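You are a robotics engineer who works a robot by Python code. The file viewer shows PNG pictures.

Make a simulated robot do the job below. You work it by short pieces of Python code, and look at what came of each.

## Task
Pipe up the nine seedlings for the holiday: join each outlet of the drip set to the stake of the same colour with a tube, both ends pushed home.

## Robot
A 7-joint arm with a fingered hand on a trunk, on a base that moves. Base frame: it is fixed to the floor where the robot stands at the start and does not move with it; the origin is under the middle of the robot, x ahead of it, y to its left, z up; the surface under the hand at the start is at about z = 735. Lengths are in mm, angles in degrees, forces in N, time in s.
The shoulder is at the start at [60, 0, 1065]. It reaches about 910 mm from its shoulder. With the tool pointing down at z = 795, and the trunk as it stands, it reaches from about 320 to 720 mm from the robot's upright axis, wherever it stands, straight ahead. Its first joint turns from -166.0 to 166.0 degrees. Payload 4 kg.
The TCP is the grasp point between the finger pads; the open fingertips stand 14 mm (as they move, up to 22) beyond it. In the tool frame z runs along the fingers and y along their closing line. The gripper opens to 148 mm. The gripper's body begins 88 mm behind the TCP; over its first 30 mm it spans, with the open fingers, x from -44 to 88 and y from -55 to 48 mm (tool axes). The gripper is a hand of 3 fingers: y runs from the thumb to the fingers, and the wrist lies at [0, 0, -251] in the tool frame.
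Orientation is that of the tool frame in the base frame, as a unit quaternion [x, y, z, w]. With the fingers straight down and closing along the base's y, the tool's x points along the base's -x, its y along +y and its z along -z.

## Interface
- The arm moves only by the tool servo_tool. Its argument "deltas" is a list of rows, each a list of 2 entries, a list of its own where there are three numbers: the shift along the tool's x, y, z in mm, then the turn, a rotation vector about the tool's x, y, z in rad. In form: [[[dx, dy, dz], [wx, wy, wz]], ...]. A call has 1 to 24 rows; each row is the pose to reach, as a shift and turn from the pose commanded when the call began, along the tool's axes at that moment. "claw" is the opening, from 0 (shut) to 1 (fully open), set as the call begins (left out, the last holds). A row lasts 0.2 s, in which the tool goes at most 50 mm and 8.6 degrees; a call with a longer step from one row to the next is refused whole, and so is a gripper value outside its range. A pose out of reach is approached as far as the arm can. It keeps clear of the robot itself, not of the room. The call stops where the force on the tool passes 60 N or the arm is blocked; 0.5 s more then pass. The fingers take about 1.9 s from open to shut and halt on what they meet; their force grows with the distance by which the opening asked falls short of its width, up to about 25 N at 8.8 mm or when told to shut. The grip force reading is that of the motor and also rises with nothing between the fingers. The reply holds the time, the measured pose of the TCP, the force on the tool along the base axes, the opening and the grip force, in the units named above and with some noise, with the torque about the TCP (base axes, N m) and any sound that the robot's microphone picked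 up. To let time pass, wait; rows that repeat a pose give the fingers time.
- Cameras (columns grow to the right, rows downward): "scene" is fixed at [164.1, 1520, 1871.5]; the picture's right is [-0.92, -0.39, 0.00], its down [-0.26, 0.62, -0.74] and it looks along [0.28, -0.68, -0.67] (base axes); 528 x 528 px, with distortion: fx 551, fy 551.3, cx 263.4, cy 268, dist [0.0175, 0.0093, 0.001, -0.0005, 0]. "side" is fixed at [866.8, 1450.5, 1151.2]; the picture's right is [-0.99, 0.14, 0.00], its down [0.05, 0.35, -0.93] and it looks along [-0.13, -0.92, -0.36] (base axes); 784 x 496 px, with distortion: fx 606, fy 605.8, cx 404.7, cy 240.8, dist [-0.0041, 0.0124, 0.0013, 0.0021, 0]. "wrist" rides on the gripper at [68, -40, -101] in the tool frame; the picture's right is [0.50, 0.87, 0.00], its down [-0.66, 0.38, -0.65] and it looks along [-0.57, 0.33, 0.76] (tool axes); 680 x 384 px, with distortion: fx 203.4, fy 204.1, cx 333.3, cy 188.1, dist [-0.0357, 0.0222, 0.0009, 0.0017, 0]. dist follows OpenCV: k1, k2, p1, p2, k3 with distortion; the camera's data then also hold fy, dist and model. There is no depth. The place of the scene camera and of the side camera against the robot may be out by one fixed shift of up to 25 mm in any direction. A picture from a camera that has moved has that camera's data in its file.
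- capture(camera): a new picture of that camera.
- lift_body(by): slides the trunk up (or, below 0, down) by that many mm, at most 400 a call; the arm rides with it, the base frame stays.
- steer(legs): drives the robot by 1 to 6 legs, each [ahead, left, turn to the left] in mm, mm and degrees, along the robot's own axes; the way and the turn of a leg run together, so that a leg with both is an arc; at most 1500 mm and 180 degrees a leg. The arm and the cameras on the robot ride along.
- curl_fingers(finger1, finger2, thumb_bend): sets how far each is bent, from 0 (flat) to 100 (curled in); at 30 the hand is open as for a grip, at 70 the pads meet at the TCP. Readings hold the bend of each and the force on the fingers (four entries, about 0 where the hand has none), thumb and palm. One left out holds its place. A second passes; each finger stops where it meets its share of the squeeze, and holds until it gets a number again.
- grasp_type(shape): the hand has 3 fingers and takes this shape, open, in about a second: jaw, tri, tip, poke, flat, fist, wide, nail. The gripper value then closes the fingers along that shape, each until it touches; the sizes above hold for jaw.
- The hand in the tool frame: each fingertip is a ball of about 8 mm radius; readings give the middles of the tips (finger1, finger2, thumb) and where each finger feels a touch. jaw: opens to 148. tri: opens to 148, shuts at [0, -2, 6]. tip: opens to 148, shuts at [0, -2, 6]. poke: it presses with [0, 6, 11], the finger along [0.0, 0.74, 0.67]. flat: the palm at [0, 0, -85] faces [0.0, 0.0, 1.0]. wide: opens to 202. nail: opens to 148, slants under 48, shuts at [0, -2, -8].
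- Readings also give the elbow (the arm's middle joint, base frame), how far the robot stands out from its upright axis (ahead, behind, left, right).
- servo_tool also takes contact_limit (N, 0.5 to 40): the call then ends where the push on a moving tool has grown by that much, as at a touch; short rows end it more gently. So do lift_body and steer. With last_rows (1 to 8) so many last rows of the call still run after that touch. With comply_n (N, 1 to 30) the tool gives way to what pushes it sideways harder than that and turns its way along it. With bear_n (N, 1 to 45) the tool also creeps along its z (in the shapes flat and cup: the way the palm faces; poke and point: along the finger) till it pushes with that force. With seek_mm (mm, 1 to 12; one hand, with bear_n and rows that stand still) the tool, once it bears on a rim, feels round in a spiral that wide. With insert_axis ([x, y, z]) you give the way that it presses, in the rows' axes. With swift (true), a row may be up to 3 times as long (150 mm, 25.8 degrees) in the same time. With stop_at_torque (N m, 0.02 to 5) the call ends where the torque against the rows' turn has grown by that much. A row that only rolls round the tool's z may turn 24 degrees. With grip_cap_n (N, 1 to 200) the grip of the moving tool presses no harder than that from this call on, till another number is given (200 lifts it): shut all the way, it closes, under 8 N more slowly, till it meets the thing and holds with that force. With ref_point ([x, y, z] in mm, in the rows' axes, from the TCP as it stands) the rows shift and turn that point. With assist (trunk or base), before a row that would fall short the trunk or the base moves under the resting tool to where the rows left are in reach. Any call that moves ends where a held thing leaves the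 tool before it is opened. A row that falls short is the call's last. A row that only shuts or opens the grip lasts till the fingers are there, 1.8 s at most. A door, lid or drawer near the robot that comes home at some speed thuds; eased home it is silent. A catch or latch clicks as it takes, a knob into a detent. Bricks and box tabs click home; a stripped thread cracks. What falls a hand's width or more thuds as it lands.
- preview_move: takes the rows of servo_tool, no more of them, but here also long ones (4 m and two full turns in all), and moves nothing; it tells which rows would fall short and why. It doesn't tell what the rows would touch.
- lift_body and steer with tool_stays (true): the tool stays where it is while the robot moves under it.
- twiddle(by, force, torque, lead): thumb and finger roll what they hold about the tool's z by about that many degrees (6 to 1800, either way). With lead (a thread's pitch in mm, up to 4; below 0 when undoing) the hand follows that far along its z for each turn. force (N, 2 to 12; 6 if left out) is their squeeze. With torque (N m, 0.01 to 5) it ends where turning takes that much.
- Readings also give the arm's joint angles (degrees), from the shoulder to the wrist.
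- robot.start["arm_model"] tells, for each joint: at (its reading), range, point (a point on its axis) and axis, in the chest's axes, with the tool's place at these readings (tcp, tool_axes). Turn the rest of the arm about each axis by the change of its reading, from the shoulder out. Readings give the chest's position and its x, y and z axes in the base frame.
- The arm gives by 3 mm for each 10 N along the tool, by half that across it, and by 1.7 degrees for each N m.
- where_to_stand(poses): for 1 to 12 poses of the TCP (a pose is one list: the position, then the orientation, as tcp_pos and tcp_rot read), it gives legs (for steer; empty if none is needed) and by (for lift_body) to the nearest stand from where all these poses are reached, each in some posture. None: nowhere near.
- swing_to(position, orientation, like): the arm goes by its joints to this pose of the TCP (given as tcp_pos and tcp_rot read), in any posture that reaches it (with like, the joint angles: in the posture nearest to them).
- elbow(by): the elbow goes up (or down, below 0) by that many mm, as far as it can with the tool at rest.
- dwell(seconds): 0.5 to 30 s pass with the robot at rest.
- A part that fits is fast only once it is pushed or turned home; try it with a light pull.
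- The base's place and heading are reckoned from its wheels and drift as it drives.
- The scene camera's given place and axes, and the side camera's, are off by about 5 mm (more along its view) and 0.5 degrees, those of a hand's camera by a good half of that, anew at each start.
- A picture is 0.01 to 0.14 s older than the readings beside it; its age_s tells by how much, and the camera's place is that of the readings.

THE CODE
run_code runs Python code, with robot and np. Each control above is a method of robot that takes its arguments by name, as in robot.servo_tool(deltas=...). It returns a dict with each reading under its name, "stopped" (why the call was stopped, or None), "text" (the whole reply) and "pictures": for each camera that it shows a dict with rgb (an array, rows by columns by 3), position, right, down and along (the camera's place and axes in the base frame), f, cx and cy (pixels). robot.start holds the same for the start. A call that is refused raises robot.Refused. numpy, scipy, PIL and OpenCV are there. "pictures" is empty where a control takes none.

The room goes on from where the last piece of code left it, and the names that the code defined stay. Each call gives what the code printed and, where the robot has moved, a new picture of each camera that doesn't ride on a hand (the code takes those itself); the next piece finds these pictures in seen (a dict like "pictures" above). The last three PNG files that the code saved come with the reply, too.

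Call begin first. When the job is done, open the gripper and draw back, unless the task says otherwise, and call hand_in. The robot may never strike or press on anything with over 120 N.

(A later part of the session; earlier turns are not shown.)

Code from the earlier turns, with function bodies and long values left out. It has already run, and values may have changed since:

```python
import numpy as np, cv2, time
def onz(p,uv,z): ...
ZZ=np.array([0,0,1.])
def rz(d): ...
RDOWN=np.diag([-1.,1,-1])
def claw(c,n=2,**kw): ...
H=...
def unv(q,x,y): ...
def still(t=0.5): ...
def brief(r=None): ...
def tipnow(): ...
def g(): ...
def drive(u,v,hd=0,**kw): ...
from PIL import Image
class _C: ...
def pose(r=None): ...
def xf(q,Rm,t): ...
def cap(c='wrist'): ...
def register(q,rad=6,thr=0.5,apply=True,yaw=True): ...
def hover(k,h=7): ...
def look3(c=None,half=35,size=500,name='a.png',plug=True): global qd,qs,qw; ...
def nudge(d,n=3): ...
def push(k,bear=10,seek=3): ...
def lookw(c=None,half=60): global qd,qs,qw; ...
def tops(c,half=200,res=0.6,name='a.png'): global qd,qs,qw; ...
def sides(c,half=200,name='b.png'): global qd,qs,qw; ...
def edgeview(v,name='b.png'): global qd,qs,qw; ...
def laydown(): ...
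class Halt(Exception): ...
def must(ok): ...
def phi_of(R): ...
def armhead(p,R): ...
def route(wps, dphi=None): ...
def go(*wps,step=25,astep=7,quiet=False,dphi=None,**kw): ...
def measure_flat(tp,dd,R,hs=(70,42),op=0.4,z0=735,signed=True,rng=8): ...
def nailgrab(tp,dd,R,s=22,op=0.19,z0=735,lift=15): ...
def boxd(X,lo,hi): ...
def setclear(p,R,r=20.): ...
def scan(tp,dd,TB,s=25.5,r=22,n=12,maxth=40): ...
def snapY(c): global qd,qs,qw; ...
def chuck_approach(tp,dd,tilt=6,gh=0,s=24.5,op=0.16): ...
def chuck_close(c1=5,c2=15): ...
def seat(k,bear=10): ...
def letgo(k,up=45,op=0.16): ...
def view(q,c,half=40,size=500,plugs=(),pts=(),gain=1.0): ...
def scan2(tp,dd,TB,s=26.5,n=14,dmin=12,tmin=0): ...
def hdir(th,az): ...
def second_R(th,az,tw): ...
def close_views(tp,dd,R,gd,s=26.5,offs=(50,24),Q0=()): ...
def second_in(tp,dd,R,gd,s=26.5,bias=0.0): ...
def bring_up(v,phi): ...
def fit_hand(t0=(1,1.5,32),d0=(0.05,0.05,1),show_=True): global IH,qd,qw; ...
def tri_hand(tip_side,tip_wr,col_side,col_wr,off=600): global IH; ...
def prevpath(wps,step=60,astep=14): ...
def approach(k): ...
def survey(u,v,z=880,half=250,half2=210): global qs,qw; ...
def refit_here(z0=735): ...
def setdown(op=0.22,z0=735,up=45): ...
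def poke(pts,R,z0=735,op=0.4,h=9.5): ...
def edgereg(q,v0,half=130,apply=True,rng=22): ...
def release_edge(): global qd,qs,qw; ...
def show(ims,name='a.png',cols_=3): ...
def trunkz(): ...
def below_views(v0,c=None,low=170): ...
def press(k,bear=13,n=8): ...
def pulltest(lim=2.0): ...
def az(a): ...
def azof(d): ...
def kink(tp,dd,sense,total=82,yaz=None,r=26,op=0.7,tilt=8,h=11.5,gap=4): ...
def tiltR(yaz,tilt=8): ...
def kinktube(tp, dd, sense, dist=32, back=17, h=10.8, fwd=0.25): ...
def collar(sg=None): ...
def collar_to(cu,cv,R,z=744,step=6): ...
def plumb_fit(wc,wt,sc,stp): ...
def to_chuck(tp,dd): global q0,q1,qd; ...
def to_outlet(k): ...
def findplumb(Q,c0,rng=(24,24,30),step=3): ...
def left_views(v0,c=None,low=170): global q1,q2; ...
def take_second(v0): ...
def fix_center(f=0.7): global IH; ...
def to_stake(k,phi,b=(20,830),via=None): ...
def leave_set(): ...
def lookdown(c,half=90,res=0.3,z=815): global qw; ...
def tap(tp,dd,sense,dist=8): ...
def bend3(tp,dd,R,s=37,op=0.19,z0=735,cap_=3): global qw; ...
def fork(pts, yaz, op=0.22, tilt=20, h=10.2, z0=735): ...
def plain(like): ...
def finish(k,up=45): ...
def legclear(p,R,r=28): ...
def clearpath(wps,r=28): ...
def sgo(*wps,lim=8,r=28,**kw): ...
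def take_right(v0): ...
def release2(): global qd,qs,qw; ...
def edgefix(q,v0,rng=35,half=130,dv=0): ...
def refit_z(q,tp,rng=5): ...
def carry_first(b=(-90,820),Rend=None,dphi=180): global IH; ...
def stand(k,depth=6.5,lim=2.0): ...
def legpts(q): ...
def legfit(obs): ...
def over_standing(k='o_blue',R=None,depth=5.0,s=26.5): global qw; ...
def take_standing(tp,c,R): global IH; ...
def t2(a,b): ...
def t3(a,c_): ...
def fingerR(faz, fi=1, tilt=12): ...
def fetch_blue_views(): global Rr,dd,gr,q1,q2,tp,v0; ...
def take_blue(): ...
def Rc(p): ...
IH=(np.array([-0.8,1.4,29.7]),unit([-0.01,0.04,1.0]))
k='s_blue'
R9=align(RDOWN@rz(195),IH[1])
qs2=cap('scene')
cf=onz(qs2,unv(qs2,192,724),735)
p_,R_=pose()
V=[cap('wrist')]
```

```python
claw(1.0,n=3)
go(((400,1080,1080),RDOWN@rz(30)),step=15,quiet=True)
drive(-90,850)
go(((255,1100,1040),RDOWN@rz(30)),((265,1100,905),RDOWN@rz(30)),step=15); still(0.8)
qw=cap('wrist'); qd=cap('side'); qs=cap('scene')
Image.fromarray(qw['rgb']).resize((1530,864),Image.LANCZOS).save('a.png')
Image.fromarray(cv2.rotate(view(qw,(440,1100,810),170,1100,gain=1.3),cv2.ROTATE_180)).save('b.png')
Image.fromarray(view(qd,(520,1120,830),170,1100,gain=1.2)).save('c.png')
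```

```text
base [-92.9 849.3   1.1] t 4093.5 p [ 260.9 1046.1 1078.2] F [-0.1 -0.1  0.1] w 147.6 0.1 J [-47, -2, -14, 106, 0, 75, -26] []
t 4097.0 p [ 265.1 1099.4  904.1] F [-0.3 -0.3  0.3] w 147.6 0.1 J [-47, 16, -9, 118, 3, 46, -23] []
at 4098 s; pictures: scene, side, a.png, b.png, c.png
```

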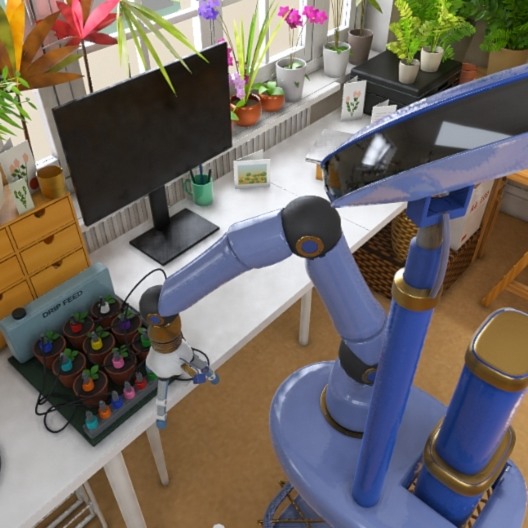

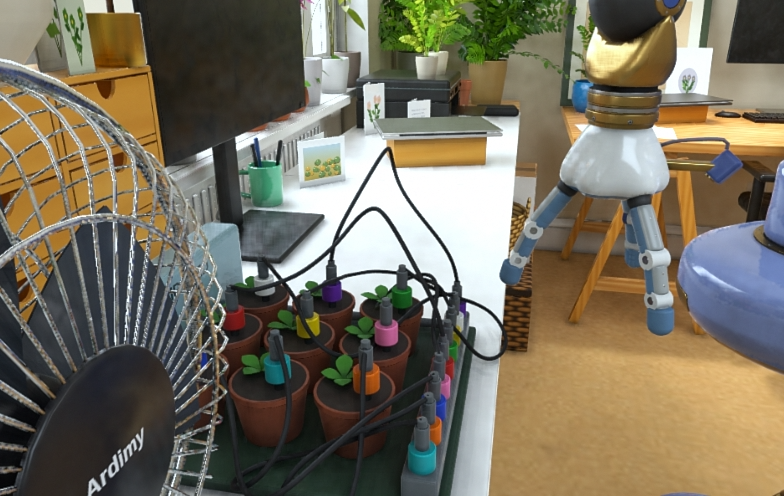

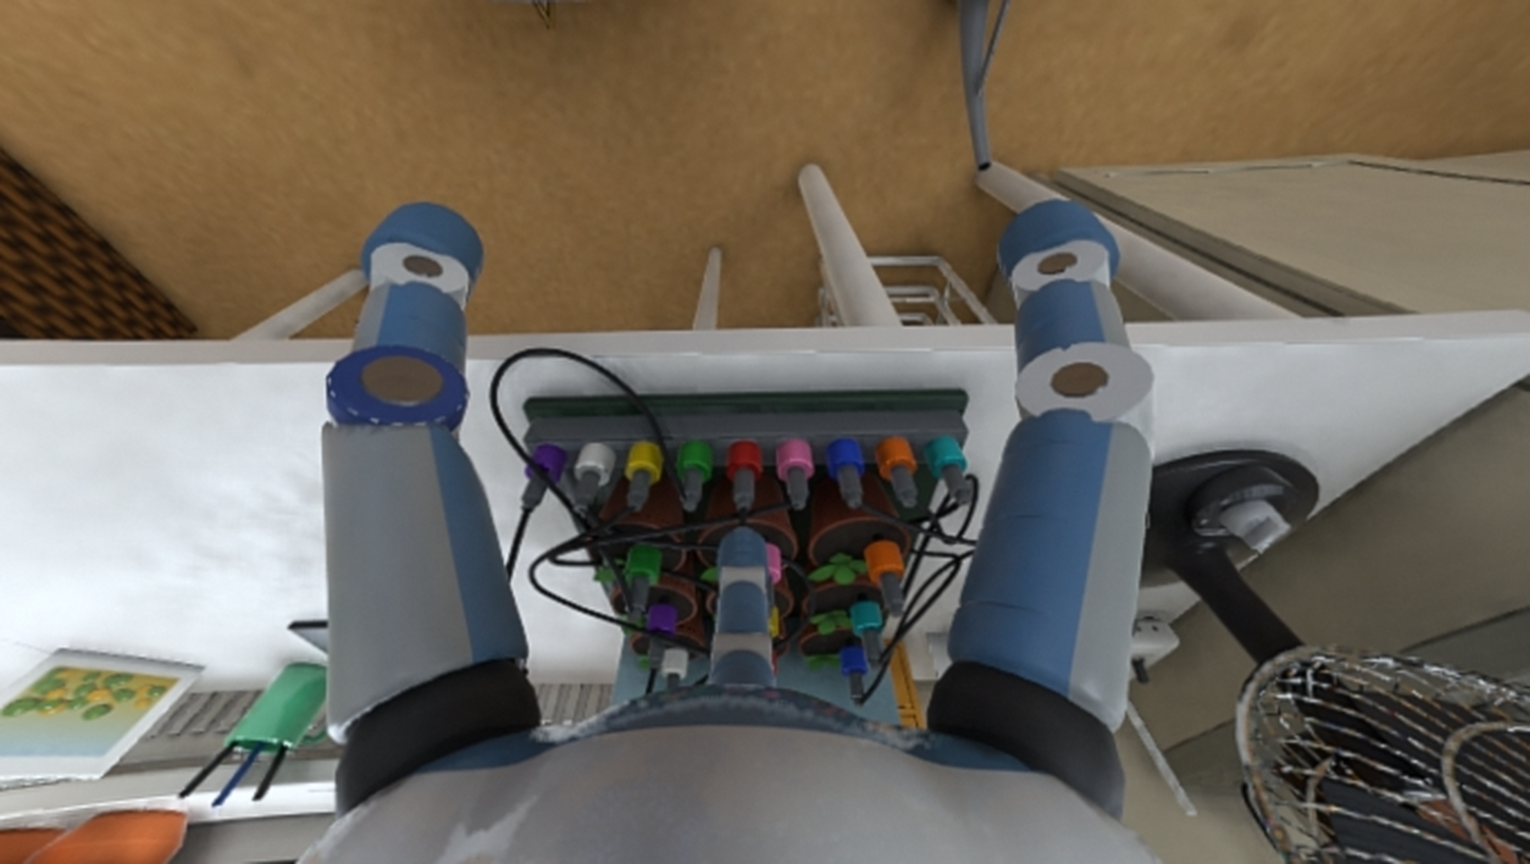

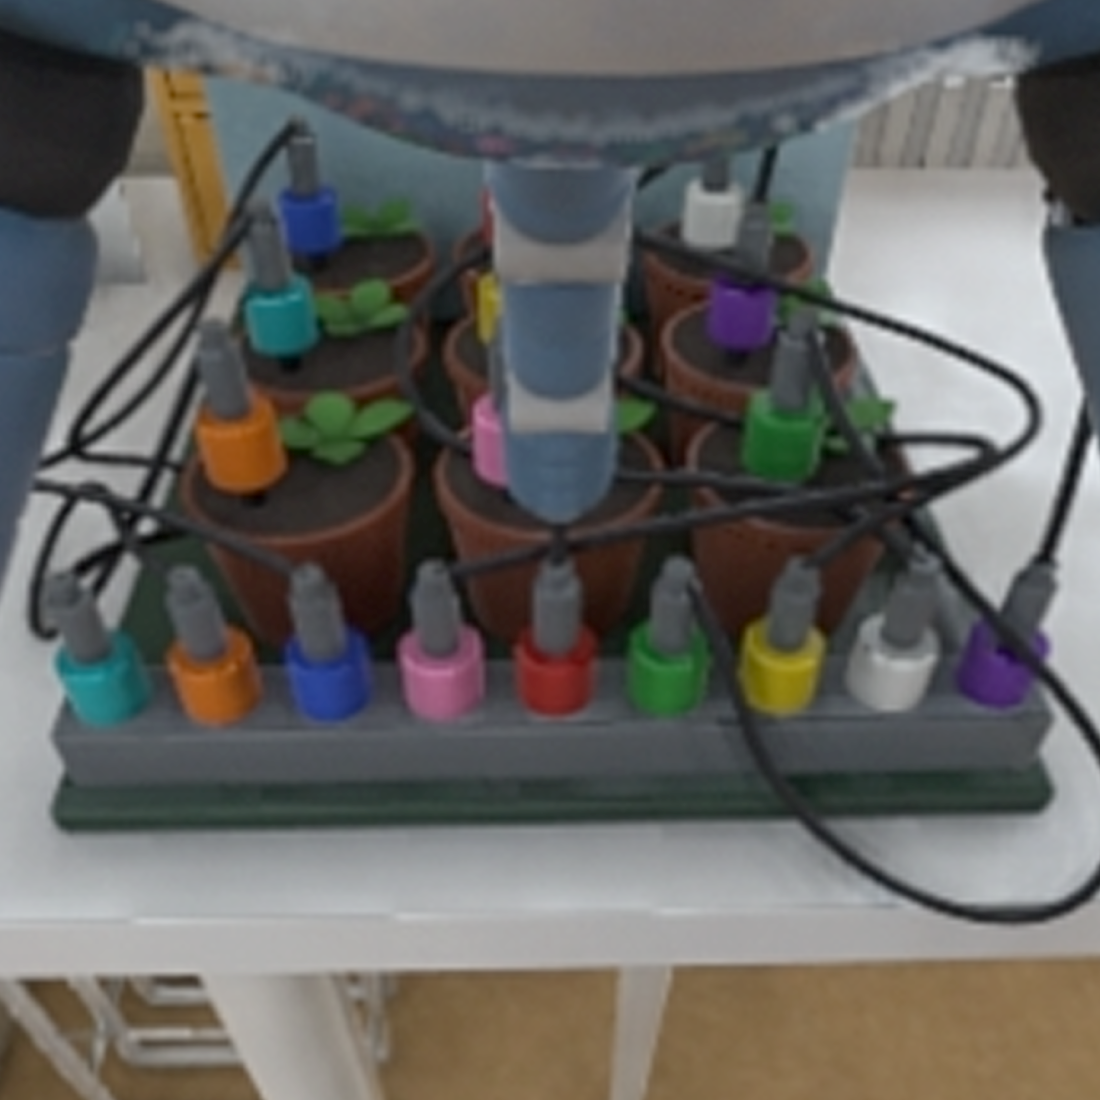

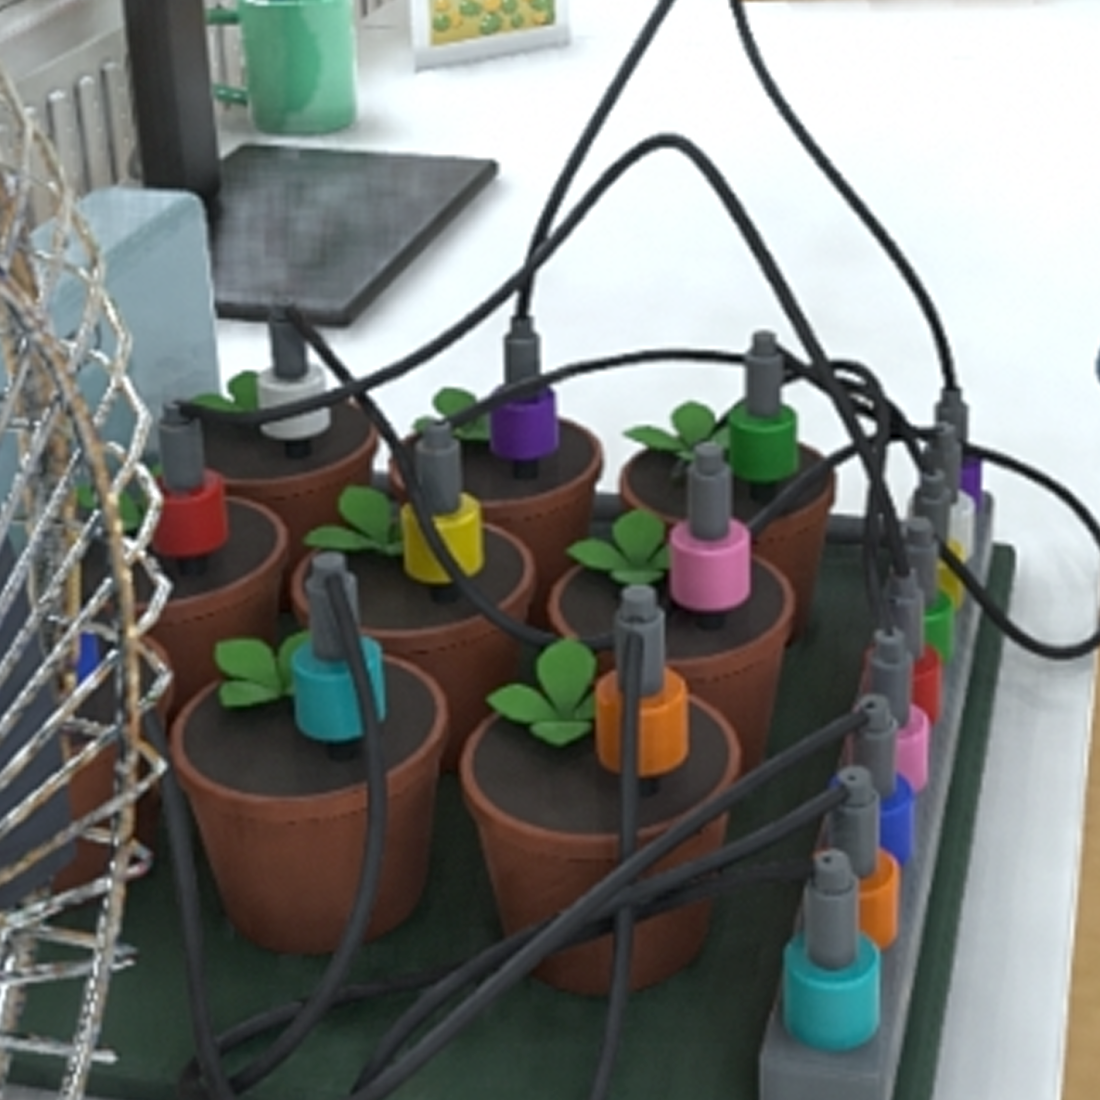

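```python
qw_=qw
tiles=[]
for k_ in H:
    t_=H[k_]-ZZ*10
    q_=qw_ if k_.startswith('o_') or k_=='s_blue' else qd
    im=view(q_,H[k_]+ZZ*8,30,220,plugs=[(t_,-ZZ*1.0)],gain=1.3)
    if q_ is qw_: im=cv2.rotate(im,cv2.ROTATE_180)
    im=np.ascontiguousarray(im); cv2.putText(im,k_,(4,16),0,0.55,(255,255,0),1); tiles.append(im)
Image.fromarray(np.vstack([np.hstack(tiles[i:i+6]) for i in (0,6,12)])).save('a.png')
go(((250,1000,1040),RDOWN@rz(20)),((240,900,1060),RDOWN@rz(0)),step=20,quiet=True)
drive(-200,650); still(2.0)
s0=robot.start['pictures']; n1=robot.capture(camera='scene')['pictures']['scene']['rgb']; n2=robot.capture(camera='side')['pictures']['side']['rgb']
Image.fromarray(np.hstack([s0['scene']['rgb'],n1])).resize((1584,792),Image.LANCZOS).save('b.png')
Image.fromarray(np.hstack([s0['side']['rgb'],n2])).save('c.png'); brief()
```

```text
base [-200.7  645.5    1. ] t 4103.2 p [ 130.5  697.6 1060.8] F [-0.1 -0.1  0.1] w 147.6 0.1 J [-39, -15, -24, 121, -6, 73, -71] []
t 4105.2 p [ 130.5  698.  1060.9] F [ 0.1 -0.1 -0.1] w 147.6 0.0 J [-39, -15, -24, 121, -6, 73, -71] []
at 4105 s; pictures: scene, side, a.png, b.png, c.png
```

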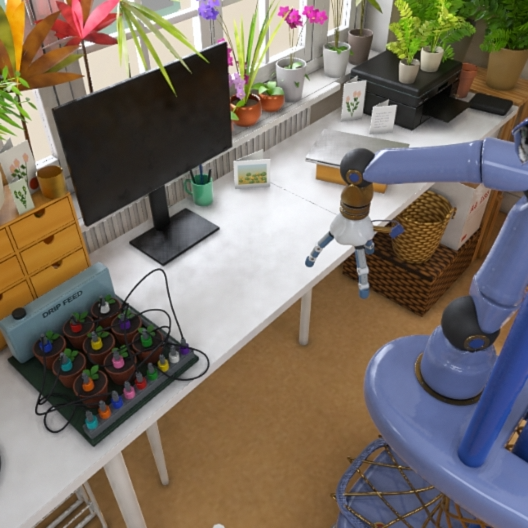

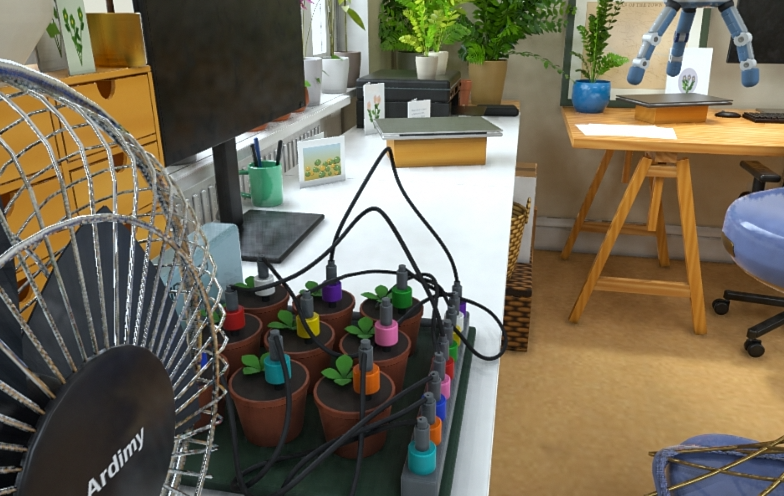

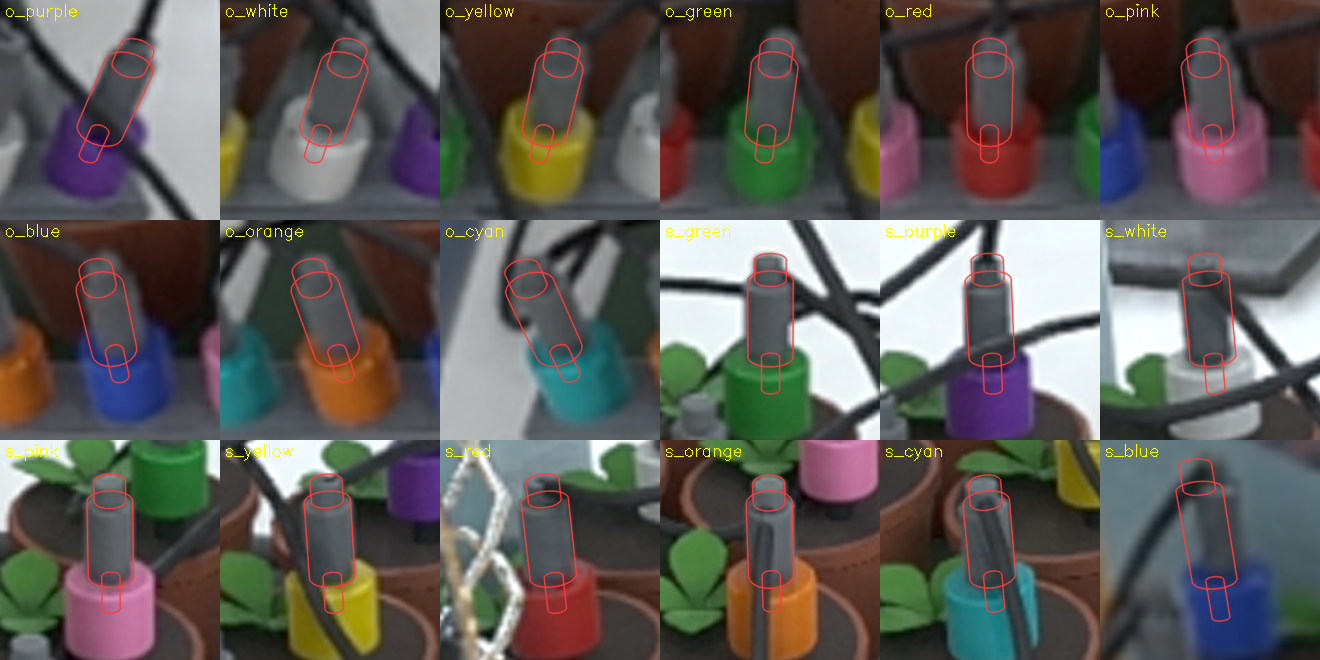

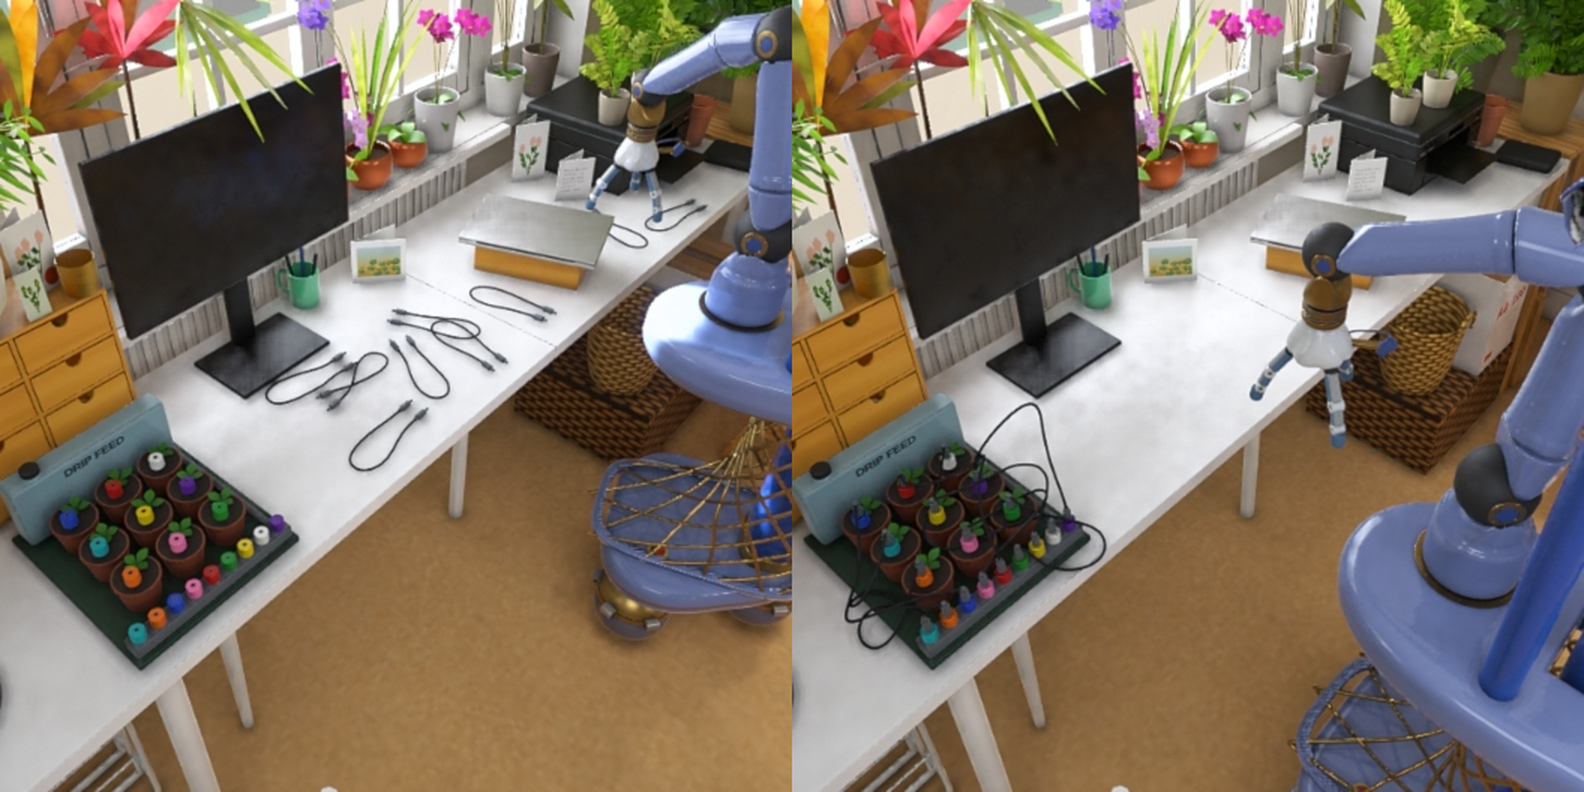

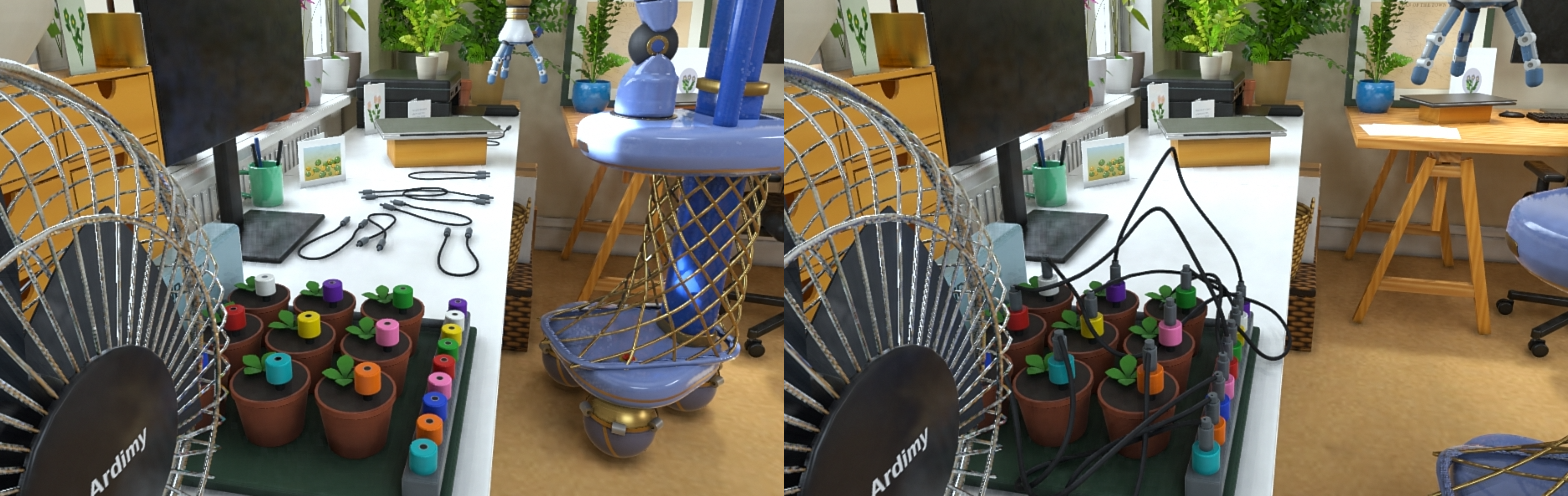

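Request:
hand_in()

```text
Handed in.
```

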